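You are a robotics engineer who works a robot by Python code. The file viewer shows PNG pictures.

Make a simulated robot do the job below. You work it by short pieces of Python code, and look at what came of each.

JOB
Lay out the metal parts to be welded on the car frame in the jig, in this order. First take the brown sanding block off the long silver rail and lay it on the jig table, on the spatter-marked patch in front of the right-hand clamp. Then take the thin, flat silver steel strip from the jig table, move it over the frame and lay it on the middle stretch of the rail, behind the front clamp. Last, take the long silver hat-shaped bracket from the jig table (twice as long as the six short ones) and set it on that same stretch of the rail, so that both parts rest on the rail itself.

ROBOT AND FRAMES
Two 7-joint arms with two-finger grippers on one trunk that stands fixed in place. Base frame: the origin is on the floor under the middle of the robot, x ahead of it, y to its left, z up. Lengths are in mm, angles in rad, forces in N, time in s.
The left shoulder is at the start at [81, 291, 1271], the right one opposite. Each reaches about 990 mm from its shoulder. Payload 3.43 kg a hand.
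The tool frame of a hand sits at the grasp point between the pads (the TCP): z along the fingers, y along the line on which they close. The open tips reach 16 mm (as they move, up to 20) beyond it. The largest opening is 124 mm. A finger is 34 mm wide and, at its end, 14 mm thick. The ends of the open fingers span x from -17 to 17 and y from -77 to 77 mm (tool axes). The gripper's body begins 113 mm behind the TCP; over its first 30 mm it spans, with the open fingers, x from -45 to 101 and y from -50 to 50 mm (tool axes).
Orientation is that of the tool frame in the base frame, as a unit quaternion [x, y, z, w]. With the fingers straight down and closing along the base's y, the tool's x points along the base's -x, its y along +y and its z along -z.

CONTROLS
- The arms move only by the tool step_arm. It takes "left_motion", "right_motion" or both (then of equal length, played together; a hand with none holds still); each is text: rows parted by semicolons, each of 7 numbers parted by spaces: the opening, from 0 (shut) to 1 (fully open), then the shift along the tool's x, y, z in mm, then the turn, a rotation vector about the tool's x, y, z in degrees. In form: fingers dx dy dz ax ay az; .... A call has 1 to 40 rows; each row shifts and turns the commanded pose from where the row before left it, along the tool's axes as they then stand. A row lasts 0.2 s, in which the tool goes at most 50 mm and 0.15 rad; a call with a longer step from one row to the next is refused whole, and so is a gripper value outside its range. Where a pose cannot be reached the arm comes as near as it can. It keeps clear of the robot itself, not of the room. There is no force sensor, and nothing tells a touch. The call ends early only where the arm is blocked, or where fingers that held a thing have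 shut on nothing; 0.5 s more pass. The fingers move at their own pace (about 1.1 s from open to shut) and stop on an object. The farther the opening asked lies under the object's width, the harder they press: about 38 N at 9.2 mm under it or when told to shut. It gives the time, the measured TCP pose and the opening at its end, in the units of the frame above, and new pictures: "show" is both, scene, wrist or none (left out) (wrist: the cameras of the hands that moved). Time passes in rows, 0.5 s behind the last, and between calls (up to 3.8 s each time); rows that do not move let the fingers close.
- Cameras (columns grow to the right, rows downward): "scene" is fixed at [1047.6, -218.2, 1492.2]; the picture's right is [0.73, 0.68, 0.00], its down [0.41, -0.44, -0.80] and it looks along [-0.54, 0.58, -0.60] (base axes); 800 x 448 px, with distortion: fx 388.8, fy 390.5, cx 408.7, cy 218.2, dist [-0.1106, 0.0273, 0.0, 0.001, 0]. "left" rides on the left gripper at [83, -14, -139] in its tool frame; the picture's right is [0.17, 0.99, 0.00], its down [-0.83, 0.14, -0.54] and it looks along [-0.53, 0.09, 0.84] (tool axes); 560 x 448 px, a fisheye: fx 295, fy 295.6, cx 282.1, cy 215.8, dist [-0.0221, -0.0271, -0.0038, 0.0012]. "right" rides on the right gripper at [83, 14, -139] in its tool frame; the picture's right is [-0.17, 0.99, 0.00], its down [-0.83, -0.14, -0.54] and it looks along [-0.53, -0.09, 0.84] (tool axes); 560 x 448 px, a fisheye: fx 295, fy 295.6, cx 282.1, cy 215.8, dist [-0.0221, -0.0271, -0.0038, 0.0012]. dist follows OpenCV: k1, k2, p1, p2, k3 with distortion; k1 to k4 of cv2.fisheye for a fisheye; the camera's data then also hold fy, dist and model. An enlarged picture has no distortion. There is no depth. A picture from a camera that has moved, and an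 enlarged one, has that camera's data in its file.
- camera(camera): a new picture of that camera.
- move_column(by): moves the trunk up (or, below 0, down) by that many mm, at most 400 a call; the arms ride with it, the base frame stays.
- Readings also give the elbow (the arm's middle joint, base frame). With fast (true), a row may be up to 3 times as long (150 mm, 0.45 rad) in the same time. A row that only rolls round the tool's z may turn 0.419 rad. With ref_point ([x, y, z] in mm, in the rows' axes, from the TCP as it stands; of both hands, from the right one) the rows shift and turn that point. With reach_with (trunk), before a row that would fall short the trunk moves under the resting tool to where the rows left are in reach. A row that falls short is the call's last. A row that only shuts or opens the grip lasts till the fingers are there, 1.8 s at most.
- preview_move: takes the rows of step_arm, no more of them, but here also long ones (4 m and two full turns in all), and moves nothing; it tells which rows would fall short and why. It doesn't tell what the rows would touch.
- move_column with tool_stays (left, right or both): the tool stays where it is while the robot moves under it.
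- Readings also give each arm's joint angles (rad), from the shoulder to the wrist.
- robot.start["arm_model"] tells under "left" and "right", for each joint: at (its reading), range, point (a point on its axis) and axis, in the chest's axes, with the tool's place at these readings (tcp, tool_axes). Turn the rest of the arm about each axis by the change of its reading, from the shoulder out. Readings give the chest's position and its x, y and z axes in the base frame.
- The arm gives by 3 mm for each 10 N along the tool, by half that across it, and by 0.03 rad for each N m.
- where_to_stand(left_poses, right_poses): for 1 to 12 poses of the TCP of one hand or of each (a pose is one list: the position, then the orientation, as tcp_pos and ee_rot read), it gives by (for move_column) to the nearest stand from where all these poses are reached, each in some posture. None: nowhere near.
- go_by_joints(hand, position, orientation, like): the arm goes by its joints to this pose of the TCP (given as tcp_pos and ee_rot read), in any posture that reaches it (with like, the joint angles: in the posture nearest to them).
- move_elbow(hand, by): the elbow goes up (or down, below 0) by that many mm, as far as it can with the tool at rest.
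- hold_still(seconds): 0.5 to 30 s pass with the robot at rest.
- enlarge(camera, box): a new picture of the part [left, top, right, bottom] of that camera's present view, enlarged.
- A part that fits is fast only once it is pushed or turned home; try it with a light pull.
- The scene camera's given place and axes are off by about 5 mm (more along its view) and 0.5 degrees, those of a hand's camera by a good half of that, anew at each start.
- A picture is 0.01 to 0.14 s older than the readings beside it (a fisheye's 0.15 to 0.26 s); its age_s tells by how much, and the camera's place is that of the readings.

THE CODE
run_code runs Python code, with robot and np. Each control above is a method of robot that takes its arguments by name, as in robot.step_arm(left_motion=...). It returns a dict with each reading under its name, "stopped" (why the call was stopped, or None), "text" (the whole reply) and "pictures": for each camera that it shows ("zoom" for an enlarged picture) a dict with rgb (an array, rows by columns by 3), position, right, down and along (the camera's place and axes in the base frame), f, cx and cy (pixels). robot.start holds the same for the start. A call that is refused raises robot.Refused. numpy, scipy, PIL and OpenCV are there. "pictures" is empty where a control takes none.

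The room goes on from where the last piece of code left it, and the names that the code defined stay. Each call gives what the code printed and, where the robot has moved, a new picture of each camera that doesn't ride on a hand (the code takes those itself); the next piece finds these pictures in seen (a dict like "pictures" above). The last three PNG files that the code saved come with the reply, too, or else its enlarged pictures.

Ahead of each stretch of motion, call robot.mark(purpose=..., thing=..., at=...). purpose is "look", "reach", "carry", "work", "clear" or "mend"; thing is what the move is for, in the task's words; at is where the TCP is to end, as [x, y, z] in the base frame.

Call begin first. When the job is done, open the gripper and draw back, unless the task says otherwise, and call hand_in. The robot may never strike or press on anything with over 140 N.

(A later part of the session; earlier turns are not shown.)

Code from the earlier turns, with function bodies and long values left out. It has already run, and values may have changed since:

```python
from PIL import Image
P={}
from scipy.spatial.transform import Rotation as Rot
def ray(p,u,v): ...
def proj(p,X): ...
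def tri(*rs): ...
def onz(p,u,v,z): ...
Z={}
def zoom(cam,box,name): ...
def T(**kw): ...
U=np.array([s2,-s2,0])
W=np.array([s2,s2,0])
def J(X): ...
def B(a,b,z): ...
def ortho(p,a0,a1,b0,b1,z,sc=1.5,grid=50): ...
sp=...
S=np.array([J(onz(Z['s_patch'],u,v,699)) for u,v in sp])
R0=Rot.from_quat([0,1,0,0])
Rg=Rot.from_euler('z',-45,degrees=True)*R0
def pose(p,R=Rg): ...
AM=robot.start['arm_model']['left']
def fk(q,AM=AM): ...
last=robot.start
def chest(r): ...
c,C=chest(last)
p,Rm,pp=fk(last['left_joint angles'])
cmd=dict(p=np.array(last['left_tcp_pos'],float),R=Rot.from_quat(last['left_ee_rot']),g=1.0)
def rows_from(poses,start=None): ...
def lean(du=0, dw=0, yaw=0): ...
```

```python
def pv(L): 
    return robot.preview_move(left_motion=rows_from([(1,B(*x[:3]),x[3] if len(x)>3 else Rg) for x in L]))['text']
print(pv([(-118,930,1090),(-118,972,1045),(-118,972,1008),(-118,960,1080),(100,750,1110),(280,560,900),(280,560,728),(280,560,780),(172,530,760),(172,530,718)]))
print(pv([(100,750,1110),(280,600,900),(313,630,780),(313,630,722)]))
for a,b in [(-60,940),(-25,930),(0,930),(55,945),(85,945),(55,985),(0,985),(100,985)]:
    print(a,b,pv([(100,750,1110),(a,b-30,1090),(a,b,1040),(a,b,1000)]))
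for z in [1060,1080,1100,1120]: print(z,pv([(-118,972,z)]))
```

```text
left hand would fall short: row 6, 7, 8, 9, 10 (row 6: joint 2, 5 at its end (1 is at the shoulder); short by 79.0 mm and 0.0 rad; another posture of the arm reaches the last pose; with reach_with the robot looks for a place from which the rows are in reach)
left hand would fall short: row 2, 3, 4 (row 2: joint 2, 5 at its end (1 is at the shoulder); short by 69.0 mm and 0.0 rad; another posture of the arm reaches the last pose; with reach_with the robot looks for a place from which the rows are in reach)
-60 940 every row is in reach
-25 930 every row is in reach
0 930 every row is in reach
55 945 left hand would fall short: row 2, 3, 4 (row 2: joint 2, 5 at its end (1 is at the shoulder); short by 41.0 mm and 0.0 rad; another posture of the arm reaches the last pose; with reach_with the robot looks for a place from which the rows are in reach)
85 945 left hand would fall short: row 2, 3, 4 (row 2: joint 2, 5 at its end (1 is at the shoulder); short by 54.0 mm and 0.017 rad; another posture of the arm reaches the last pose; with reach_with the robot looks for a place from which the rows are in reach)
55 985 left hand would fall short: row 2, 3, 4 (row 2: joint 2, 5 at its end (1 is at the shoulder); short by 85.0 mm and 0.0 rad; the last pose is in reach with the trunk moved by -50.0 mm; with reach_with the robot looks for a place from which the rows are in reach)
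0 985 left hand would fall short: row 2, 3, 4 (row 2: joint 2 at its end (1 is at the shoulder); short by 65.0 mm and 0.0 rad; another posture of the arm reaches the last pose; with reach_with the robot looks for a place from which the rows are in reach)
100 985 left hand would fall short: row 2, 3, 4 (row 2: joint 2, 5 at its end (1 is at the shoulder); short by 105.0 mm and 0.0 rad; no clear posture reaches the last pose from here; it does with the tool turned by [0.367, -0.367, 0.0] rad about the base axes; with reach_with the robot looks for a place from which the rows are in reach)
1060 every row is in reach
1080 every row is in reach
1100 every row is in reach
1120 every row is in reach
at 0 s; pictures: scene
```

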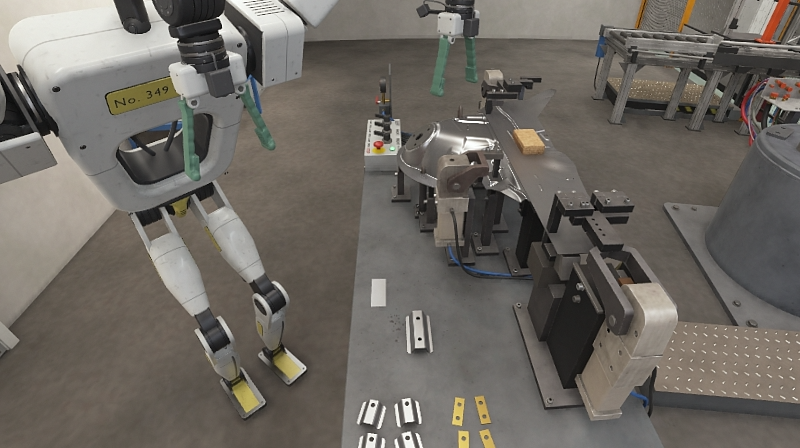

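```python
from scipy.optimize import least_squares
lo,hi=np.array(AM['range']).T
def ik(p,R,q0,c=c,C=C,w=0.0):
    pt=C.T@(p-c);Rt=C.T@R.as_matrix()
    def f(q):
        x,Rm,_=fk(q);return np.r_[x-pt,300*Rot.from_matrix(Rm@Rt.T).as_rotvec(),w*(q-q0)]
    s=least_squares(f,np.clip(q0,lo+1e-3,hi-1e-3),bounds=(lo,hi),max_nfev=60)
    return s.x,np.linalg.norm(s.fun[:6])
rng=np.random.default_rng(0)
keys={'preblk':(-118,940,1110),'blk':(-118,972,1008),'via':(120,750,1110),'put':(280,560,728),'strip':(172,530,718),'brk':(313,630,722),'p1':(-25,930,1000),'p2':(80,945,1002)}
for k,v in keys.items():
    sols=[]
    for i in range(30):
        q,e=ik(B(*v),Rg,rng.uniform(lo,hi))
        if e<1: sols.append(np.r_[q,J(c+C@fk(q)[2][3]),np.min(np.minimum(q-lo,hi-q))])
    sols.sort(key=lambda s:s[9]);print(k)
    for s in sols[::max(1,len(sols)//9)]:print('  ',s)
```

```text
0.53   -1.24    1.2     0.56 -113.04  629.62
 1386.8     0.09]
   [  -0.55    2.48    0.06    0.56   -1.21    1.19    0.59 -115.98  628.43
 1391.34    0.09]
   [  -0.55    2.47    0.06    0.57   -1.2     1.18    0.6  -117.    627.99
 1392.92    0.09]
   [   2.63    0.65    2.38    0.64    1.13    1.17    2.55 -140.31  625.73
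 1402.93    0.18]
   [  -0.5     2.5    -0.76    0.68    1.08    1.16    2.5  -136.74  623.16
 1409.59    0.06]
blk
   [   1.57    0.67    0.35    0.77   -0.02   -1.94   -1.51 -132.39  630.06
 1153.14    0.06]
   [   1.57    0.67    0.35    0.77   -0.02   -1.94   -1.51 -132.4   630.06
 1153.15    0.06]
   [   2.      0.65    0.02    0.09    0.97   -1.6    -2.4   -95.21  645.28
 1277.49    0.05]
   [   2.03    0.65    0.04    0.04    0.95   -1.56   -2.39  -96.35  645.14
 1287.62    0.  ]
   [  -0.74    2.43    0.07    0.55   -0.77    1.17    0.96 -120.82  643.05
 1332.79    0.14]
   [  -0.72    2.43    0.05    0.58   -0.72    1.16    1.01 -123.53  642.23
 1338.72    0.14]
   [  -0.66    2.43   -0.06    0.68   -0.52    1.15    1.19 -129.89  639.25
 1355.36    0.14]
   [  -0.64    2.43   -0.1     0.71   -0.44    1.14    1.25 -131.11  638.28
 1359.81    0.14]
   [  -0.62    2.46   -0.38    0.75    0.22    1.14    1.79 -131.68  636.35
 1367.73    0.11]
   [  -0.61    2.45   -0.27    0.77   -0.06    1.14    1.56 -132.2   635.73
 1370.2     0.12]
   [  -0.61    2.45   -0.29    0.77   -0.02    1.15    1.59 -132.11  635.68
 1370.37    0.12]
via
   [   2.71    0.71   -2.21    1.4    -1.47    0.49    1.34 -128.44  611.19
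 1436.69    0.  ]
   [   2.71    0.71   -2.21    1.4    -1.46    0.49    1.34 -128.4   611.04
 1437.01    0.  ]
   [   2.72    0.71   -2.22    1.4    -1.46    0.49    1.35 -128.23  610.34
 1438.45    0.01]
   [   2.72    0.71   -2.22    1.4    -1.45    0.49    1.35 -128.21  610.27
 1438.59    0.01]
   [   2.72    0.71   -2.23    1.4    -1.45    0.5     1.35 -128.11  609.87
 1439.42    0.02]
   [   2.57   -0.22    1.91    1.41    1.44    0.5     2.79  133.85  465.27
 1441.04    0.03]
   [  -0.42    2.43    0.9     1.41   -1.44    0.5     1.35 -127.86  608.96
 1441.24    0.03]
   [  -0.36    2.47    0.78    1.43   -1.35    0.56    1.39 -125.04  600.6
 1456.99    0.1 ]
   [  -0.36    2.47    0.77    1.43   -1.34    0.57    1.39 -124.9   600.25
 1457.61    0.1 ]
   [  -0.36    2.47    0.77    1.43   -1.34    0.57    1.39 -124.83  600.07
 1457.92    0.1 ]
   [   2.63   -0.21    2.02    1.44    1.33    0.58    2.75  123.01  462.74
 1460.55    0.14]
   [  -0.3     2.51    0.64    1.46   -1.23    0.63    1.44 -119.88  589.25
 1475.66    0.05]
   [  -0.3     2.51    0.63    1.46   -1.22    0.64    1.44 -119.65  588.8
 1476.35    0.05]
   [   2.73   -0.17    2.19    1.48    1.14    0.68    2.66  103.58  460.8
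 1487.49    0.24]
   [  -0.24    2.56    0.5     1.49   -1.09    0.7     1.51 -112.57  576.38
 1493.88    0.  ]
   [  -0.24    2.57    0.5     1.49   -1.09    0.7     1.51 -112.48  576.22
 1494.08    0.  ]
   [  -0.24    2.57    0.5     1.49   -1.09    0.7     1.51 -112.47  576.21
 1494.1     0.  ]
put
   [  0.87  -0.08  -0.11   1.43  -0.16  -1.8   -0.5   -6.64 355.02 923.97
   0.21]
   [  0.88  -0.05  -0.22   1.43   0.17  -1.8   -0.72 -12.25 363.29 924.03
   0.21]
   [  0.93  -0.16   0.14   1.34  -0.89  -1.84   0.02  22.99 351.33 936.53
   0.17]
   [  1.     0.03  -0.55   1.28   1.13  -1.87  -1.41   3.17 404.26 945.31
   0.14]
   [  1.02   0.03  -0.59   1.25   1.23  -1.89  -1.48   7.   409.31 949.36
   0.12]
   [  1.04   0.03  -0.61   1.24   1.29  -1.9   -1.53   9.45 412.52 952.03
   0.1 ]
   [  1.04   0.03  -0.61   1.24   1.29  -1.9   -1.53   9.5  412.58 952.08
   0.1 ]
   [  1.04   0.03  -0.61   1.23   1.3   -1.91  -1.54  10.11 413.38 952.76
   0.1 ]
   [  1.01  -0.22   0.32   1.22  -1.34  -1.92   0.35  51.31 359.08 954.81
   0.09]
   [  1.03  -0.23   0.35   1.19  -1.41  -1.94   0.4   56.11 360.41 958.29
   0.06]
   [   1.6     0.37   -1.4     1.2    -1.39   -0.41    1.54    9.14  574.02
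 1105.15    0.08]
strip
   [  0.6   -0.    -0.1    1.77   0.02  -1.86  -0.7  -96.84 307.14 891.18
   0.14]
   [  0.6   -0.04  -0.03   1.77  -0.14  -1.87  -0.62 -88.18 297.88 891.47
   0.14]
   [   0.61    0.04   -0.18    1.77    0.2    -1.87   -0.81 -105.43  319.82
  891.81    0.14]
   [   0.65    0.14   -0.35    1.75    0.6    -1.89   -1.03 -117.05  352.57
  897.07    0.12]
   [  0.64  -0.19   0.22   1.74  -0.7   -1.9   -0.31 -45.08 273.98 899.3
   0.11]
   [   0.68    0.17   -0.42    1.74    0.73   -1.9    -1.1  -118.87  364.97
  900.11    0.1 ]
   [   0.81    0.29   -0.69    1.67    1.24   -2.01   -1.36 -117.39  421.25
  920.55    0.  ]
   [   1.42    0.61   -1.29    1.62   -1.46   -0.53    1.69  -95.94  590.66
 1074.09    0.  ]
   [   1.42    0.61   -1.29    1.62   -1.46   -0.53    1.69  -95.86  590.85
 1074.41    0.  ]
   [   1.44    0.61   -1.32    1.63   -1.45   -0.52    1.7   -94.93  593.05
 1078.39    0.02]
   [   1.51    0.62   -1.43    1.64   -1.38   -0.47    1.72  -90.14  601.62
 1095.36    0.09]
   [   1.51    0.62   -1.43    1.64   -1.38   -0.47    1.72  -90.12  601.65
 1095.42    0.09]
   [   1.51    0.62   -1.45    1.64   -1.37   -0.46    1.73  -89.44  602.61
 1097.51    0.09]
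   [   1.52    0.62   -1.45    1.64   -1.37   -0.46    1.73  -89.39  602.69
 1097.68    0.09]
   [   1.67    0.62   -1.7     1.67   -1.23   -0.36    1.79  -73.86  616.78
 1135.97    0.24]
brk
   [  1.07  -0.06  -0.06   1.1   -0.17  -1.67  -0.54  33.47 410.13 963.87
   0.34]
   [  1.14  -0.11  -0.22   0.97   0.86  -1.63  -1.4   64.01 407.31 982.61
   0.3 ]
   [   1.4     0.14   -0.48    0.67   -1.39   -1.11    0.8    48.17  514.6
 1053.85    0.08]
   [   1.53    0.2    -0.93    0.67   -1.39   -0.71    1.01   52.2   536.9
 1087.01    0.08]
   [   1.55    0.21   -1.02    0.68   -1.38   -0.63    1.04   53.2   540.3
 1093.28    0.09]
   [   1.57    0.22   -1.08    0.69   -1.37   -0.58    1.07   53.98  542.66
 1097.93    0.1 ]
   [   1.84    0.22   -1.93    0.87   -1.1     0.07    1.49   72.54  562.8
 1168.55    0.36]
   [   1.98    0.16   -2.36    0.99   -0.81    0.32    1.78   93.5   558.39
 1212.05    0.2 ]
   [   2.04   -0.33    2.56    1.04    0.63    0.41    2.99  189.02  447.43
 1231.44    0.01]
p1
   [   1.97    0.49   -0.03    0.11    1.42   -1.65   -2.68  -33.01  631.45
 1266.98    0.05]
   [  -0.88    2.56   -0.82    0.35    1.4     0.85    2.98  -94.99  643.79
 1305.27    0.01]
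   [   2.27    0.61   -2.52    0.36   -1.4     0.84    0.53  -62.78  637.8
 1306.67    0.05]
   [   2.27    0.58    2.31    0.36    1.4     0.84    2.97  -93.22  643.39
 1306.99    0.03]
   [   2.27    0.58    2.3     0.37    1.39    0.83    2.96  -92.16  643.13
 1308.02    0.04]
   [   2.27    0.57    2.3     0.38    1.39    0.83    2.96  -90.87  642.82
 1309.26    0.05]
   [   2.28    0.62   -2.52    0.38   -1.39    0.83    0.55  -65.88  638.2
 1309.61    0.05]
   [   2.28    0.62   -2.52    0.39   -1.39    0.82    0.55  -66.53  638.28
 1310.22    0.05]
   [   2.34    0.51    2.28    0.57    1.27    0.82    2.8   -69.89  635.95
 1332.9     0.2 ]
   [  -0.66    2.47    0.32    0.78   -0.99    0.9     0.97 -101.8   634.84
 1363.91    0.09]
p2
   [   1.69    0.43    0.19    0.67   -0.04   -1.89   -1.21  -30.55  615.65
 1167.17    0.12]
   [   1.69    0.43    0.21    0.67   -0.11   -1.89   -1.16  -31.34  616.09
 1167.78    0.12]
   [   1.69    0.43    0.1     0.66    0.21   -1.88   -1.42  -26.99  615.25
 1169.91    0.12]
   [   1.71    0.43    0.05    0.62    0.36   -1.88   -1.55  -23.69  615.73
 1175.74    0.13]
   [   1.73    0.43    0.01    0.59    0.45   -1.87   -1.63  -20.86  616.19
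 1181.3     0.14]
   [   1.87    0.4    -0.05    0.33    0.78   -1.75   -1.94   -1.32  617.49
 1228.39    0.25]
   [   2.      0.38    0.02    0.09    0.81   -1.59   -1.97    3.8   617.93
 1273.79    0.06]
   [   2.01    0.54    0.03    0.05   -0.79   -1.56   -0.54  -54.89  637.45
 1281.67    0.02]
   [   2.02    0.54    0.03    0.05   -0.79   -1.56   -0.54  -54.85  637.43
 1282.01    0.01]
at 0 s; pictures: none, as the robot has not moved
```

```python
np.set_printoptions(precision=2,suppress=True,linewidth=200)
qd=np.array([1.57,0.67,0.35,0.77,0,-1.9,-1.5])
q0=np.array(last['left_joint angles'])
def ikd(p,R,qn=qd,c=c,C=C):
    q,e=ik(p,R,qn,c,C,w=3.0);q,e=ik(p,R,q,c,C,w=0.01);return q,e
for tgt,dw in [((-118,930,1130),22),((-118,950,1110),18),((-100,900,1150),30)]:
    q1,e=ikd(B(*tgt),lean(0,dw));print(tgt,dw,q1,round(e,2))
    for s in np.linspace(0,1,9):
        x,Rm,pp=fk(q0+(q1-q0)*s)
        print('   ',J(c+C@x).round(),J((C@Rm)[:,2]),'elbow',J(c+C@pp[3]).round())
zoom('scene',[470,60,560,125],'s_lclamp');zoom('left',[480,40,560,200],'l_lclamp');
```

```text
(-118, 930, 1130) 22 [ 1.33  0.6   0.46  1.48  0.   -2.01 -1.52] 34.5
    [ -28.  733. 1200.] [ 0. -0. -1.] elbow [-247.  541. 1520.]
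    [ -27.  837. 1234.] [ 0.27  0.34 -0.9 ] elbow [-321.  542. 1474.]
    [ -44.  929. 1296.] [ 0.42  0.65 -0.64] elbow [-374.  544. 1408.]
    [ -96.  999. 1359.] [ 0.38  0.87 -0.31] elbow [-399.  549. 1332.]
    [-177. 1042. 1389.] [ 0.15  0.98 -0.1 ] elbow [-395.  559. 1254.]
    [-253. 1057. 1360.] [-0.13  0.99 -0.11] elbow [-362.  571. 1183.]
    [-281. 1049. 1279.] [-0.3   0.89 -0.33] elbow [-303.  585. 1127.]
    [-234. 1017. 1182.] [-0.25  0.71 -0.66] elbow [-225.  596. 1092.]
    [-117.  955. 1116.] [ 0.    0.43 -0.9 ] elbow [-135.  599. 1083.]
(-118, 950, 1110) 18 [ 1.4   0.63  0.42  1.32  0.   -2.01 -1.52] 22.01
    [ -28.  733. 1200.] [ 0. -0. -1.] elbow [-247.  541. 1520.]
    [ -31.  843. 1242.] [ 0.27  0.35 -0.9 ] elbow [-322.  541. 1475.]
    [ -58.  941. 1309.] [ 0.41  0.67 -0.62] elbow [-375.  542. 1411.]
    [-124. 1014. 1371.] [ 0.34  0.89 -0.3 ] elbow [-400.  548. 1336.]
    [-214. 1057. 1392.] [ 0.09  0.99 -0.11] elbow [-396.  559. 1260.]
    [-291. 1073. 1350.] [-0.19  0.97 -0.16] elbow [-362.  574. 1191.]
    [-310. 1065. 1259.] [-0.34  0.85 -0.4 ] elbow [-303.  591. 1138.]
    [-248. 1031. 1160.] [-0.26  0.64 -0.72] elbow [-224.  604. 1108.]
    [-117.  968. 1102.] [ 0.    0.34 -0.94] elbow [-134.  611. 1104.]
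(-100, 900, 1150) 30 [ 1.22  0.54  0.47  1.74  0.   -2.01 -1.47] 35.95
    [ -28.  733. 1200.] [ 0. -0. -1.] elbow [-247.  541. 1520.]
    [ -24.  826. 1219.] [ 0.26  0.31 -0.91] elbow [-321.  545. 1470.]
    [ -25.  910. 1268.] [ 0.43  0.6  -0.67] elbow [-373.  548. 1402.]
    [ -55.  973. 1328.] [ 0.44  0.83 -0.35] elbow [-398.  552. 1323.]
    [-116. 1013. 1367.] [ 0.26  0.96 -0.1 ] elbow [-394.  559. 1241.]
    [-184. 1027. 1357.] [-0.02  1.   -0.06] elbow [-361.  567. 1166.]
    [-220. 1018. 1295.] [-0.22  0.95 -0.24] elbow [-302.  575. 1105.]
    [-193.  985. 1206.] [-0.22  0.81 -0.55] elbow [-223.  579. 1064.]
    [ -99.  922. 1135.] [ 0.01  0.57 -0.82] elbow [-132.  577. 1047.]
s_lclamp (448, 800, 3) {'position': array([1047.6, -218.2, 1492.2]), 'right': array([0.73, 0.68, 0.  ]), 'down': array([ 0.41, -0.44, -0.8 ]), 'along': array([-0.54,  0.58, -0.6 ]), 'f': 2510.4, 'cx': -304.3, 'cy': 1052.1, 'age_s': 0.02}
l_lclamp (560, 560, 3) {'position': array([ 416.1,  524.7, 1338.8]), 'right': array([-0.17,  0.99,  0.  ]), 'down': array([0.83, 0.14, 0.54]), 'along': array([ 0.53,  0.09, -0.84]), 'f': 269.3, 'cx': -17.7, 'cy': 577.3, 'age_s': 0.188}
at 0 s; pictures: s_lclamp.png, l_lclamp.png
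```

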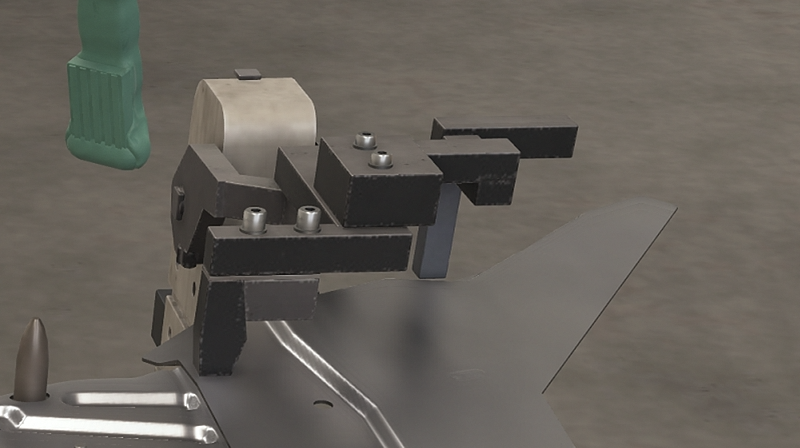

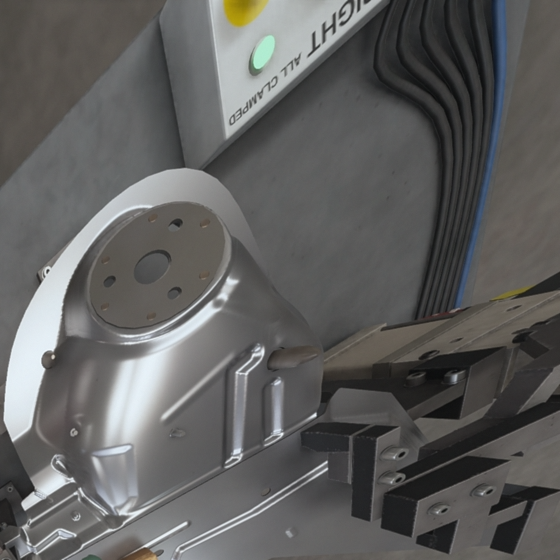

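```python
from scipy.optimize import minimize
qo=np.array([2.3,0.6,-2.3,0.9,-1.3,0.5,1.0])
def best(p,R,qs=qo,c=c,C=C):
    pt=C.T@(p-c);Rt=C.T@R.as_matrix()
    q,e=ik(p,R,qs,c,C,w=1.0)
    def eq(x):
        y,Rm,_=fk(x[:7]);return np.r_[(y-pt)/300,Rot.from_matrix(Rm@Rt.T).as_rotvec()]
    s=minimize(lambda x:-x[7],np.r_[q,0],jac=lambda x:np.r_[np.zeros(7),-1],constraints=[dict(type='eq',fun=eq),dict(type='ineq',fun=lambda x:np.r_[x[:7]-lo-x[7],hi-x[:7]-x[7]])],method='SLSQP',options=dict(maxiter=60))
    return s.x[:7],s.x[7],np.linalg.norm(eq(s.x))*300
keys={'preblk':(-118,950,1100),'blk':(-118,972,1008),'via0':(30,900,1090),'via':(160,760,1090),'via2':(220,600,1000),'via3':(172,530,850),'put':(280,560,728),'strip':(172,530,718),'brk':(313,630,722),'p1':(-25,930,1000),'p2':(80,945,1002),'p3':(60,980,1002)}
for k,v in keys.items():
    for du in [0,12]:
        q,m,e=best(B(*v),lean(du,0));print(k,du,q,'m %.2f e %.1f'%(m,e),J(c+C@fk(q)[2][3]).round())
```

```text
preblk 0 [ 2.42  0.63 -3.17  0.34 -1.23  1.39  0.52] m -0.61 e 0.0 [ -94.  638. 1344.]
preblk 12 [ 2.55  0.77 -2.96  0.47 -1.17  1.26  0.55] m -0.40 e 0.0 [-147.  636. 1371.]
blk 0 [ 2.3   0.69 -3.01  0.39 -0.92  1.23  0.8 ] m -0.44 e 0.0 [-108.  645. 1305.]
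blk 12 [ 2.28  0.79 -2.82  0.32 -0.96  1.26  0.69] m -0.25 e 0.0 [-138.  648. 1296.]
via0 0 [ 2.49  0.55 -2.58  0.55 -1.48  0.84  0.64] m -0.02 e 0.0 [ -53.  621. 1380.]
via0 12 [ 2.61  0.79 -2.41  0.84 -1.32  0.72  0.81] m 0.15 e 0.0 [-146.  628. 1397.]
via 0 [ 2.7   0.57 -2.38  1.31 -1.28  0.6   1.4 ] m 0.18 e 0.0 [ -79.  600. 1447.]
via 12 [ 2.7   0.8  -2.23  1.47 -1.2   0.47  1.44] m 0.27 e 0.0 [-156.  618. 1422.]
via2 0 [ 2.58  0.52 -2.22  1.76 -1.12  0.35  1.97] m 0.35 e 0.0 [ -46.  604. 1422.]
via2 12 [ 2.55  0.73 -2.12  1.92 -1.04  0.17  1.96] m 0.42 e 0.0 [-115.  628. 1394.]
via3 0 [ 2.25  0.58 -2.16  1.96 -1.06 -0.05  2.11] m 0.41 e 0.0 [ -46.  633. 1311.]
via3 12 [ 2.1   0.81 -1.97  2.08 -1.03 -0.26  1.98] m 0.43 e 0.0 [-126.  648. 1264.]
put 0 [ 1.94  0.31 -2.09  1.32 -0.99  0.    1.83] m 0.47 e 0.0 [  49.  588. 1203.]
put 12 [ 1.86  0.51 -1.96  1.51 -0.86 -0.2   1.74] m 0.61 e 0.0 [ -22.  617. 1182.]
strip 0 [ 1.91  0.55 -2.08  1.7  -0.99 -0.22  1.91] m 0.48 e 0.0 [ -37.  625. 1197.]
strip 12 [ 1.77  0.75 -1.94  1.83 -0.84 -0.4   1.73] m 0.63 e 0.0 [-118.  634. 1169.]
brk 0 [ 1.9   0.21 -2.1   0.91 -1.    0.18  1.6 ] m 0.46 e 0.0 [  80.  563. 1186.]
brk 12 [ 1.85  0.43 -1.95  1.18 -0.85 -0.03  1.57] m 0.62 e 0.0 [   6.  604. 1176.]
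p1 0 [ 2.29  0.62 -2.51  0.4  -1.38  0.82  0.56] m 0.05 e 0.0 [ -68.  638. 1312.]
p1 12 [ 2.4   0.86 -2.34  0.69 -1.24  0.7   0.68] m 0.23 e 0.0 [-156.  644. 1334.]
p2 0 [ 2.24  0.42 -3.    0.36 -0.76  1.28  1.22] m -0.44 e 0.0 [  -4.  620. 1296.]
p2 12 [ 2.26  0.54 -2.63  0.38 -1.    1.09  0.93] m -0.06 e 0.0 [ -41.  632. 1305.]
p3 0 [ 2.14  0.5  -3.17  0.17 -0.    1.45  1.85] m -35320487.35 e 4.0 [ -40.  633. 1259.]
p3 12 [ 2.14  0.54 -2.88  0.17 -0.47  1.38  1.35] m -0.32 e 0.0 [ -47.  635. 1260.]
at 0 s; pictures: none, as the robot has not moved
```

```python
import time
t0=time.time()
for z in [1300,1200,1100,1000,900,800,700,600]:
    a,b=500,1100;by=None
    for i in range(7):
        m=(a+b)/2;r=robot.where_to_stand(left_poses=[pose([m,291,z],Rot.from_euler('y',-45,degrees=True)*R0)])['by']
        if r is None:b=m
        else:a=m;by=r
    print(z,a,by)
print(time.time()-t0)
for k,v in {'preblk':(-140,955,1075),'blk':(-118,972,1006),'p2':(80,945,1002),'p3':(60,980,1002),'p1':(-20,930,1000)}.items():
    for du,dw in [(20,0),(30,0),(20,5),(10,10),(0,5)]:
        q,m,e=best(B(*v),lean(du,dw));print(k,du,dw,q,'m %.2f e %.1f'%(m,e))
```

```text
1300 926.5625 0.0
1200 950.0 0.0
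1100 968.75 -100.0
1000 996.875 -300.0
900 1025.0 -400.0
800 1043.75 -400.0
700 1053.125 -400.0
600 1048.4375 -400.0
3.442960262298584
preblk 20 0 [ 2.49  0.87 -2.86  0.42 -1.11  1.31  0.51] m -0.29 e 0.0
preblk 30 0 [ 2.46  0.95 -2.75  0.38 -1.06  1.38  0.5 ] m -0.19 e 0.0
preblk 20 5 [ 2.54  0.97 -2.46  0.48 -1.36  0.87  0.31] m 0.11 e 0.0
preblk 10 10 [ 2.71  1.07 -2.41  0.84 -1.31  0.47  0.53] m 0.15 e 0.0
preblk 0 5 [ 2.48  0.79 -2.56  0.41 -1.46  0.72  0.34] m 0.01 e 0.0
blk 20 0 [ 2.26  0.85 -2.7   0.31 -0.93  1.29  0.66] m -0.14 e 0.0
blk 30 0 [ 2.19  0.91 -2.57  0.24 -0.86  1.39  0.66] m -0.00 e 0.0
blk 20 5 [ 2.29  0.92 -2.36  0.36 -1.22  0.93  0.37] m 0.21 e 0.0
blk 10 10 [ 2.47  1.04 -2.29  0.77 -1.19  0.47  0.56] m 0.28 e 0.0
blk 0 5 [ 2.29  0.74 -2.61  0.35 -1.27  0.85  0.49] m -0.04 e 0.0
p2 20 0 [ 2.25  0.64 -2.36  0.38 -1.11  0.97  0.76] m 0.21 e 0.0
p2 30 0 [ 2.26  0.83 -2.13  0.6  -1.03  0.83  0.79] m 0.44 e 0.0
p2 20 5 [ 2.33  0.81 -2.17  0.74 -1.07  0.61  0.85] m 0.40 e 0.0
p2 10 10 [ 2.38  0.76 -2.22  0.82 -1.12  0.43  0.92] m 0.35 e 0.0
p2 0 5 [ 2.26  0.44 -2.74  0.39 -1.09  0.99  0.94] m -0.17 e 0.0
p3 20 0 [ 2.17  0.61 -2.69  0.24 -0.62  1.29  1.16] m -0.13 e 0.0
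p3 30 0 [ 2.16  0.69 -2.46  0.26 -0.71  1.24  1.  ] m 0.11 e 0.0
p3 20 5 [ 2.22  0.65 -2.43  0.33 -0.97  1.    0.81] m 0.13 e 0.0
p3 10 10 [ 2.23  0.59 -2.3   0.32 -1.18  0.7   0.68] m 0.27 e 0.0
p3 0 5 [ 2.18  0.44 -3.03  0.24 -0.67  1.27  1.26] m -0.46 e 0.0
p1 20 0 [ 2.4   0.96 -2.26  0.77 -1.16  0.71  0.71] m 0.31 e 0.0
p1 30 0 [ 2.37  1.07 -2.16  0.83 -1.06  0.76  0.71] m 0.40 e 0.0
p1 20 5 [ 2.45  1.06 -2.2   0.97 -1.1   0.52  0.78] m 0.37 e 0.0
p1 10 10 [ 2.5   1.03 -2.24  1.09 -1.14  0.32  0.87] m 0.32 e 0.0
p1 0 5 [ 2.43  0.79 -2.37  0.81 -1.27  0.49  0.8 ] m 0.20 e 0.0
at 0 s; pictures: scene
```

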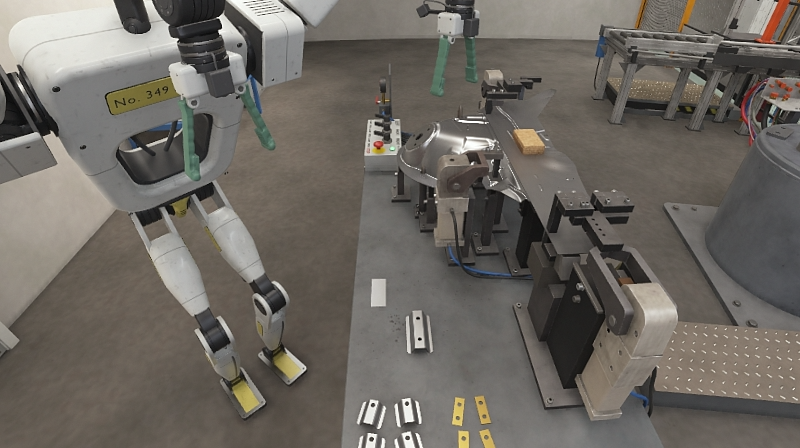

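```python
qf=np.array([-0.8,2.5,0.8,1.3,-1.3,0,1.5])
for k in ['via2','via3','put','strip','brk']:
    for du in [0,15,30]:
        q,m,e=best(B(*keys[k]),lean(du,0),qf);print(k,du,q,'m %.2f e %.1f'%(m,e),J(c+C@fk(q)[2][3]).round())
for v in [(-20,930,1000),(80,945,1002),(80,945,1060),(60,980,1002)]:
    for du in [0,15,30]:
        q,m,e=best(B(*v),lean(du,0),np.array([-0.66,2.47,0.32,0.78,-0.99,0.9,0.97]));print(v,du,q,'m %.2f e %.1f'%(m,e),J(c+C@fk(q)[2][3]).round())
```

```text
via2 0 [-0.79  2.53  1.31  1.71 -1.43  0.21  1.88] m 0.03 e 0.0 [ -56.  629. 1354.]
via2 15 [-0.8   2.32  1.33  1.93 -1.22  0.07  1.9 ] m 0.25 e 0.0 [-137.  643. 1337.]
via2 30 [-0.73  2.13  1.15  2.09 -0.86 -0.05  1.84] m 0.43 e 0.0 [-211.  638. 1335.]
via3 0 [-1.07  2.49  1.26  1.94 -1.28 -0.12  2.05] m 0.08 e 0.0 [ -67.  640. 1258.]
via3 15 [-0.93  2.34  0.98  2.11 -0.85 -0.27  1.98] m 0.23 e 0.0 [-128.  648. 1293.]
via3 30 [-0.84  2.22  0.69  2.2  -0.36 -0.4   1.72] m 0.31 e 0.0 [-182.  646. 1302.]
put 0 [-1.36  2.78  1.38  1.26 -1.2  -0.18  1.68] m -0.21 e 0.0 [  25.  588. 1155.]
put 15 [-1.22  2.63  1.04  1.56 -0.71 -0.19  1.79] m -0.06 e 0.0 [ -22.  621. 1202.]
put 30 [-1.15  2.56  0.75  1.69 -0.19 -0.28  1.73] m 0.00 e 0.0 [ -50.  633. 1219.]
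strip 0 [-1.2   2.61  0.99  1.71 -0.94 -0.2   1.93] m -0.04 e 0.0 [ -29.  625. 1207.]
strip 15 [-1.1   2.51  0.72  1.87 -0.47 -0.34  1.85] m 0.06 e 0.0 [ -69.  639. 1236.]
strip 30 [-1.07  2.48  0.43  1.92  0.11 -0.42  1.64] m 0.08 e 0.0 [ -86.  643. 1240.]
brk 0 [-1.42  2.9   1.56  0.78 -1.25 -0.18  1.3 ] m -0.34 e 0.0 [  62.  557. 1136.]
brk 15 [-1.27  2.68  1.13  1.24 -0.74 -0.02  1.6 ] m -0.12 e 0.0 [  -4.  610. 1184.]
brk 30 [-1.18  2.6   0.81  1.42 -0.22 -0.06  1.69] m -0.03 e 0.0 [ -37.  627. 1207.]
(-20, 930, 1000) 0 [-0.71  2.48  0.42  0.7  -1.1   0.87  0.87] m 0.09 e 0.0 [ -94.  637. 1351.]
(-20, 930, 1000) 15 [-0.71  2.25  0.77  0.76 -1.15  0.73  0.75] m 0.31 e 0.0 [-171.  642. 1339.]
(-20, 930, 1000) 30 [-0.66  2.07  0.74  0.91 -0.87  0.83  0.87] m 0.49 e 0.0 [-240.  633. 1330.]
(80, 945, 1002) 0 [-0.76  2.7  -0.01  0.63 -0.33  1.19  1.61] m -0.13 e 0.0 [ -24.  622. 1343.]
(80, 945, 1002) 15 [-0.72  2.49  0.38  0.72 -0.62  1.01  1.28] m 0.07 e 0.0 [ -90.  636. 1349.]
(80, 945, 1002) 30 [-0.75  2.28  0.7   0.8  -0.67  0.9   1.12] m 0.29 e 0.0 [-161.  644. 1329.]
(80, 945, 1060) 0 [-0.97  2.6  -0.03  0.06  0.79  1.59  2.6 ] m -0.03 e 0.0 [ -55.  638. 1268.]
(80, 945, 1060) 15 [-0.6   2.52  0.27  0.74 -0.59  1.1   1.33] m 0.04 e 0.0 [ -89.  627. 1384.]
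(80, 945, 1060) 30 [-0.62  2.3   0.6   0.81 -0.7   0.97  1.15] m 0.26 e 0.0 [-160.  637. 1364.]
(60, 980, 1002) 0 [-1.    2.64 -0.03  0.18  0.02  1.44  1.88] m -58702475611704.34 e 4.0 [ -40.  634. 1259.]
(60, 980, 1002) 15 [-0.99  2.49  0.1   0.23  0.54  1.33  2.23] m 0.08 e 0.0 [ -94.  645. 1260.]
(60, 980, 1002) 30 [-0.81  2.34  0.39  0.61 -0.1   1.12  1.55] m 0.22 e 0.0 [-142.  647. 1312.]
at 0 s; pictures: none, as the robot has not moved
```

```python
tests=[('blk',(-118,972,1006),0),('blk',(-118,972,1006),20),('blkup',(-118,950,1080),20),('via',(130,780,1090),10),('via2',(200,600,1000),10),('put',(280,560,728),15),('put',(280,560,728),25),('stripup',(172,530,780),0),('strip',(172,530,718),0),('brk',(313,630,722),20),('brk',(313,630,722),30),('p1',(-20,930,1000),0),('p1up',(-20,920,1080),0),('p2',(80,945,1002),20),('p2up',(80,930,1080),20)]
for by,dp in [(-100,0),(-100,6),(-170,10)]:
    c2=c+[-by*0.22,0,by];C2=Rot.from_euler('y',dp,degrees=True).as_matrix()@C
    print(by,dp)
    for k,v,du in tests:
        q,m,e=best(B(*v),lean(du,0),np.array([-0.7,2.47,0.5,1.0,-0.99,0.5,1.3]),c2,C2);print('  ',k,du,q,'m %.2f e %.1f'%(m,e),J(c2+C2@fk(q)[2][3]).round())
```

```text
-100 0
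   blk 0 [-0.5   2.47 -0.12  0.66 -0.84  1.25  0.9 ] m 0.10 e 0.0 [-114.  641. 1304.]
   blk 20 [-0.34  2.25 -0.01  0.75 -0.61  1.25  1.01] m 0.31 e 0.0 [-200.  634. 1306.]
   blkup 20 [-0.18  2.32 -0.11  0.8  -0.75  1.32  0.93] m 0.24 e 0.0 [-199.  613. 1352.]
   via 10 [-0.18  2.41  0.72  1.4  -1.31  0.68  1.32] m 0.15 e 0.0 [-153.  598. 1387.]
   via2 10 [-0.42  2.36  1.14  1.99 -1.26  0.35  1.99] m 0.21 e 0.0 [-137.  628. 1335.]
   put 15 [-1.1   2.51  1.2   1.81 -0.94 -0.22  1.91] m 0.05 e 0.0 [ -43.  653. 1147.]
   put 25 [-1.02  2.44  0.99  1.92 -0.61 -0.3   1.85] m 0.13 e 0.0 [ -74.  660. 1166.]
   stripup 0 [-1.04  2.45  1.31  2.05 -1.34 -0.1   2.14] m 0.11 e 0.0 [ -64.  658. 1170.]
   strip 0 [-1.08  2.5   1.16  1.97 -1.18 -0.18  2.08] m 0.07 e 0.0 [ -49.  655. 1151.]
   brk 20 [-1.09  2.51  1.14  1.6  -0.78 -0.1   1.72] m 0.06 e 0.0 [ -46.  654. 1148.]
   brk 30 [-1.03  2.44  0.94  1.7  -0.44 -0.14  1.71] m 0.12 e 0.0 [ -74.  660. 1163.]
   p1 0 [-0.52  2.5   0.34  0.7  -1.32  0.94  0.7 ] m 0.06 e 0.0 [ -85.  637. 1307.]
   p1up 0 [-0.36  2.62 -0.    0.78 -1.15  1.21  0.81] m -0.06 e 0.0 [ -72.  609. 1362.]
   p2 20 [-0.5   2.42  0.45  0.81 -0.89  1.01  1.08] m 0.14 e 0.0 [-115.  640. 1306.]
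   p2up 20 [-0.34  2.49  0.29  0.84 -0.87  1.14  1.14] m 0.08 e 0.0 [-114.  618. 1354.]
-100 6
   blk 0 [-0.39  2.47 -0.13  0.66 -0.82  1.26  0.91] m 0.10 e 0.0 [-114.  640. 1302.]
   blk 20 [-0.24  2.25 -0.02  0.75 -0.59  1.26  1.03] m 0.31 e 0.0 [-200.  633. 1305.]
   blkup 20 [-0.07  2.32 -0.12  0.8  -0.73  1.33  0.95] m 0.24 e 0.0 [-199.  612. 1351.]
   via 10 [-0.08  2.42  0.72  1.39 -1.32  0.69  1.31] m 0.15 e 0.0 [-153.  597. 1386.]
   via2 10 [-0.32  2.36  1.15  1.99 -1.26  0.36  1.99] m 0.21 e 0.0 [-138.  627. 1334.]
   put 15 [-1.08  2.49  1.33  1.8  -1.03 -0.25  1.87] m 0.07 e 0.0 [ -52.  652. 1122.]
   put 25 [-0.99  2.4   1.11  1.91 -0.69 -0.31  1.82] m 0.16 e 0.0 [ -86.  660. 1145.]
   stripup 0 [-0.94  2.45  1.32  2.05 -1.35 -0.1   2.13] m 0.11 e 0.0 [ -65.  658. 1167.]
   strip 0 [-1.06  2.47  1.28  1.96 -1.27 -0.21  2.06] m 0.09 e 0.0 [ -59.  654. 1128.]
   brk 20 [-1.07  2.48  1.29  1.59 -0.87 -0.14  1.67] m 0.08 e 0.0 [ -56.  653. 1124.]
   brk 30 [-0.99  2.41  1.06  1.69 -0.52 -0.15  1.66] m 0.16 e 0.0 [ -86.  660. 1143.]
   p1 0 [-0.41  2.51  0.31  0.71 -1.29  0.96  0.72] m 0.05 e 0.0 [ -85.  635. 1307.]
   p1up 0 [-0.25  2.63 -0.02  0.78 -1.13  1.23  0.83] m -0.06 e 0.0 [ -71.  607. 1361.]
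   p2 20 [-0.39  2.43  0.43  0.81 -0.87  1.02  1.1 ] m 0.14 e 0.0 [-114.  639. 1305.]
   p2up 20 [-0.23  2.49  0.27  0.84 -0.85  1.15  1.16] m 0.07 e 0.0 [-113.  616. 1354.]
-170 10
   blk 0 [-0.22  2.52 -0.29  0.65 -0.81  1.4   0.89] m 0.04 e 0.0 [-101.  636. 1264.]
   blk 20 [-0.    2.31 -0.22  0.79 -0.42  1.37  1.19] m 0.25 e 0.0 [-194.  623. 1276.]
   blkup 20 [-0.04  2.22 -0.25  0.5   1.01  1.66  2.5 ] m 0.35 e 0.0 [-220.  630. 1248.]
   via 10 [ 0.11  2.51  0.64  1.29 -1.41  0.83  1.21] m 0.06 e 0.0 [-133.  578. 1353.]
   via2 10 [-0.06  2.39  1.1   1.97 -1.29  0.52  1.99] m 0.18 e 0.0 [-143.  610. 1310.]
   put 15 [-1.02  2.45  1.57  1.92 -1.29 -0.23  1.97] m 0.12 e 0.0 [ -58.  666. 1058.]
   put 25 [-0.91  2.33  1.35  2.05 -0.95 -0.3   1.92] m 0.24 e 0.0 [-103.  673. 1084.]
   stripup 0 [-0.64  2.44  1.26  2.18 -1.34  0.07  2.24] m 0.12 e 0.0 [ -64.  664. 1165.]
   strip 0 [-0.83  2.44  1.3   2.11 -1.34 -0.09  2.19] m 0.12 e 0.0 [ -58.  668. 1107.]
   brk 20 [-1.    2.42  1.52  1.71 -1.11 -0.16  1.72] m 0.15 e 0.0 [ -69.  669. 1062.]
   brk 30 [-0.9   2.31  1.27  1.84 -0.75 -0.18  1.71] m 0.26 e 0.0 [-110.  674. 1086.]
   p1 0 [-0.2   2.6   0.04  0.77 -1.22  1.17  0.75] m -0.03 e 0.0 [ -69.  623. 1283.]
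   p1up 0 [-0.06  2.71 -0.27  0.84 -0.87  1.42  1.01] m -0.15 e 0.0 [ -59.  588. 1332.]
   p2 20 [-0.17  2.48  0.26  0.84 -0.83  1.15  1.15] m 0.09 e 0.0 [-107.  629. 1278.]
   p2up 20 [-0.01  2.56  0.05  0.88 -0.58  1.31  1.39] m 0.00 e 0.0 [-107.  600. 1325.]
at 0 s; pictures: none, as the robot has not moved
```

```python
robot.mark(purpose='reach',thing='brown sanding block',at=[float(x) for x in B(-118,972,1006)])
last=robot.move_column(by=-100);print(last['text'])
c,C=chest(last)
cmd['p']=np.array(last['left_tcp_pos'],float);cmd['R']=Rot.from_quat(last['left_ee_rot'])
```

```text
clock: 1.8
left_tcp_pos: [497.9, 538.2, 1100.7]
left_ee_rot: [0.0, 1.0, 0.0, -0.001]
left_finger_gap: 123.9
left_joint angles: [0.288, 2.33, 0.349, 1.712, -1.386, 0.696, 2.035]
left_elbow: [207.3, 563.7, 1424.8]
right_tcp_pos: [432.6, 0.7, 1095.1]
right_ee_rot: [0.0, 1.0, 0.0, 0.001]
right_finger_gap: 124.1
right_joint angles: [2.82, 0.068, -1.546, 1.819, -1.459, 0.642, -2.915]
right_elbow: [403.7, -282.9, 1410.0]
trunk travel left (down, up): [-327.0, 264.0]
chest position: [81.0, -0.5, 1186.9]
chest axes: [[0.8255, 0.0002, -0.5644], [0.0, 1.0, 0.0002], [0.5644, -0.0002, 0.8255]]
at 2 s; pictures: scene
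```

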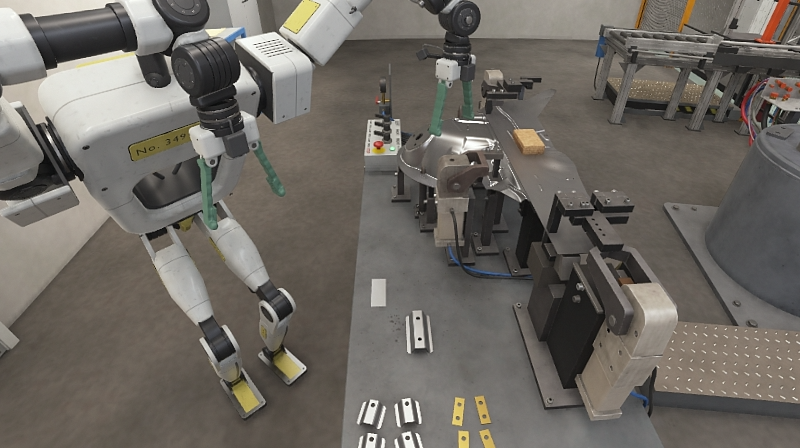

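```python
L=lean
blk=[(-135,960,1075,L(18)),(-118,972,1006,L(18)),(-110,950,1085,L(18)),(130,760,1095,L(18)),(230,590,980,L(18)),(280,560,780,L(18)),(280,560,726,L(18)),(260,555,790,L(15))]
st=[(172,530,770,L(0)),(172,530,716,L(0)),(180,560,900,L(5)),(150,680,1070,L(10)),(40,840,1085,L(10)),(-20,930,1040,L(3)),(-20,930,998,L(0)),(-20,920,1080,L(8))]
br=[(130,760,1095,L(18)),(250,630,950,L(20)),(300,630,780,L(20)),(313,630,720,L(20)),(280,630,900,L(20)),(170,760,1080,L(20)),(85,940,1060,L(20)),(85,945,1000,L(20))]
print(pv(blk+st))
print(pv(br))
zoom('left',[30,30,190,200],'l1_parts')
zoom('right',[370,50,500,200],'r1_parts')
r=robot.camera(camera='left');P['l1']=r['pictures']['left'];Image.fromarray(P['l1']['rgb']).resize((1120,896),Image.LANCZOS).save('l1.png')
```

```text
every row is in reach
every row is in reach
l1_parts (560, 560, 3) {'position': array([ 416.1,  525. , 1241.3]), 'right': array([-0.17,  0.99, -0.  ]), 'down': array([0.83, 0.14, 0.54]), 'along': array([ 0.53,  0.09, -0.84]), 'f': 268.1, 'cx': 574.7, 'cy': 574.7, 'age_s': 0.184}
r1_parts (560, 560, 3) {'position': array([ 348.9,   16.2, 1232.9]), 'right': array([0.17, 0.99, 0.  ]), 'down': array([ 0.83, -0.14,  0.54]), 'along': array([ 0.53, -0.09, -0.84]), 'f': 648.6, 'cx': -200.1, 'cy': 586.3, 'age_s': 0.179}
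at 2 s; pictures: scene, l1_parts.png, r1_parts.png, l1.png
```

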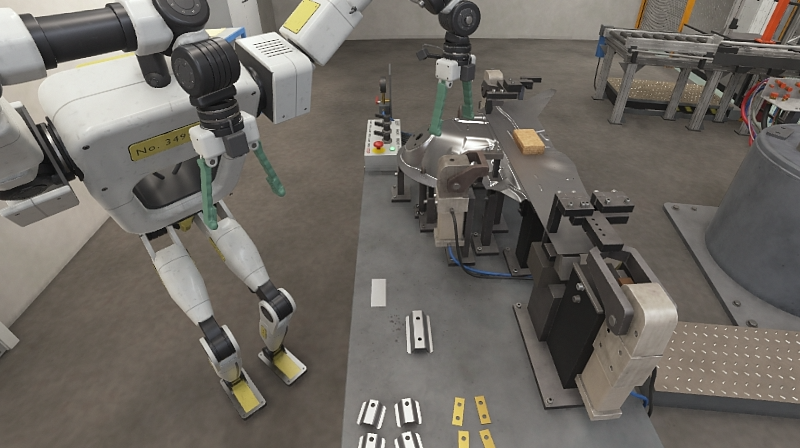

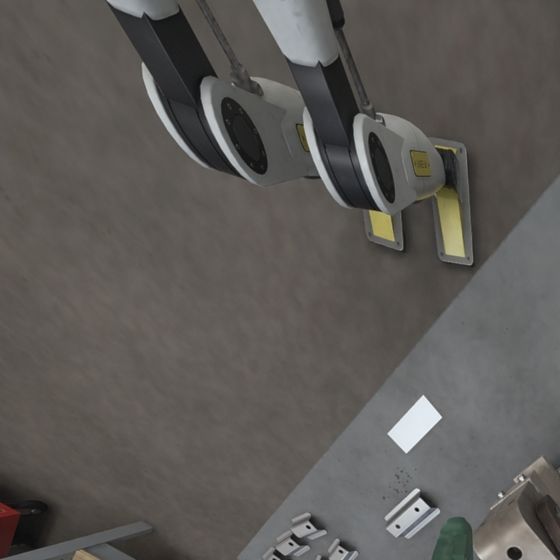

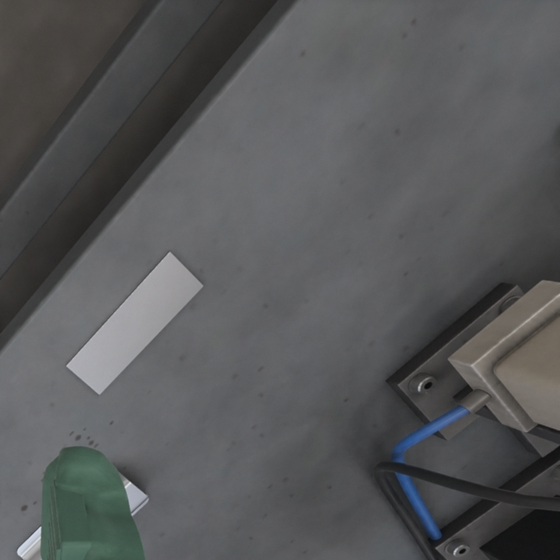

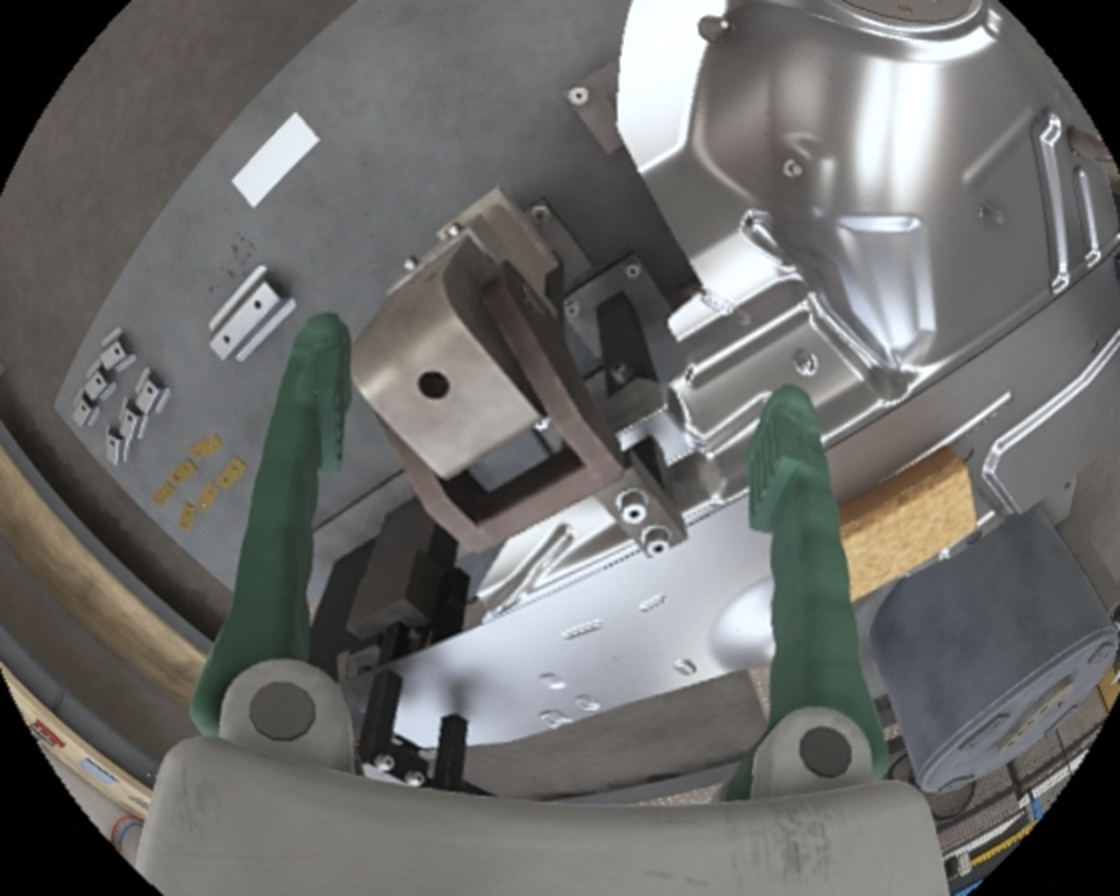

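```python
from scipy.interpolate import PchipInterpolator
def path(wps,v=40,w=0.11,nmin=2):
    # wps: (g, pos, R); smooth eased path from the commanded pose
    Pn=[cmd['p']]+[np.array(x[1],float) for x in wps];Rs=[cmd['R']]+[x[2] for x in wps];G=[cmd['g']]+[x[0] for x in wps]
    rv=[(R*Rs[0].inv()).as_rotvec() for R in Rs]
    d=[max(np.linalg.norm(Pn[i+1]-Pn[i])/v,np.linalg.norm(rv[i+1]-rv[i])/w,1e-3) for i in range(len(wps))]
    s=np.r_[0,np.cumsum(d)]
    f=PchipInterpolator(s,np.c_[[J(x) for x in Pn],rv,G])
    ss=np.linspace(0,s[-1],600);Y=f(ss)
    dl=np.maximum(np.maximum(np.linalg.norm(np.diff(Y[:,:3],axis=0),axis=1)/v,np.linalg.norm(np.diff(Y[:,3:6],axis=0),axis=1)/w),1e-9)
    l=np.r_[0,np.cumsum(dl)]
    n=nmin
    while True:
        k=np.arange(n);wt=np.minimum(1,np.minimum((k+1)/3,(n-k)/3))
        if wt.sum()>=l[-1]:break
        n+=1
    Y=f(np.interp(np.cumsum(wt)/wt.sum()*l[-1],l,ss))
    return [(float(np.clip(y[6],0,1)),B(*y[:3]),Rot.from_rotvec(y[3:6])*Rs[0]) for y in Y]
def state(r):
    p=np.array(r['left_tcp_pos']);R=Rot.from_quat(r['left_ee_rot'])
    print('stopped',r['stopped'],'t',r['clock'],'| tcp',J(p),'cmd',J(cmd['p']),'| rot err deg',J((R*cmd['R'].inv()).as_rotvec(degrees=True)),'| gap',r['left_finger_gap'])
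    print('  q',r['left_joint angles'],'elbow',J(r['left_elbow']),'chest',r['chest position'])
def play(ps,show=None):
    global last,c,C
    rows=rows_from(ps)
    t=robot.preview_move(left_motion=rows)['text']
    if 'every row is in reach' not in t: print('NOT MOVED',t);return None
    last=robot.step_arm(left_motion=rows,**({'show':show} if show else {}))
    cmd.update(g=ps[-1][0],p=ps[-1][1],R=ps[-1][2]);c,C=chest(last)
    print(len(ps),'rows');state(last)
    if last['stopped'] or 'short' in last['text']: print(last['text'])
    return last
def snap(name,cam='left',k=2):
    p=robot.camera(camera=cam)['pictures'][cam];P[name]=p
    Image.fromarray(p['rgb']).resize((p['rgb'].shape[1]*k,p['rgb'].shape[0]*k),Image.LANCZOS).save(name+'.png');return p
zoom('left',[95,50,170,190],'l1_parts')
play(path([(0.92,B(-105,880,1098),L(12,0,15)),(0.85,B(-138,970,1066),L(18))]))
snap('l2');zoom('left',[190,110,370,290],'l2_block');
```

```text
l1_parts (560, 560, 3) {'position': array([ 416.1,  525. , 1241.3]), 'right': array([-0.17,  0.99, -0.  ]), 'down': array([0.83, 0.14, 0.54]), 'along': array([ 0.53,  0.09, -0.84]), 'f': 795.5, 'cx': 797.9, 'cy': 633.2, 'age_s': 0.184}
10 rows
stopped None t 4.2 | tcp [-139.23  972.2  1064.2 ] cmd [-138.  970. 1066.] | rot err deg [-0.1   0.01 -0.26] | gap 104.9
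  q [-0.272, 2.321, -0.11, 0.593, -0.654, 1.436, 0.953] elbow [-181.3  630.6 1318.5] chest [81.1, 0.7, 1187.2]
l2_block (560, 560, 3) {'position': array([ 494.2,  860.9, 1171.7]), 'right': array([ 0.59,  0.81, -0.05]), 'down': array([ 0.54, -0.34,  0.77]), 'along': array([ 0.6 , -0.48, -0.64]), 'f': 842.4, 'cx': 286.9, 'cy': 332.0, 'age_s': 0.181}
at 4 s; pictures: scene, l1_parts.png, l2.png, l2_block.png
```

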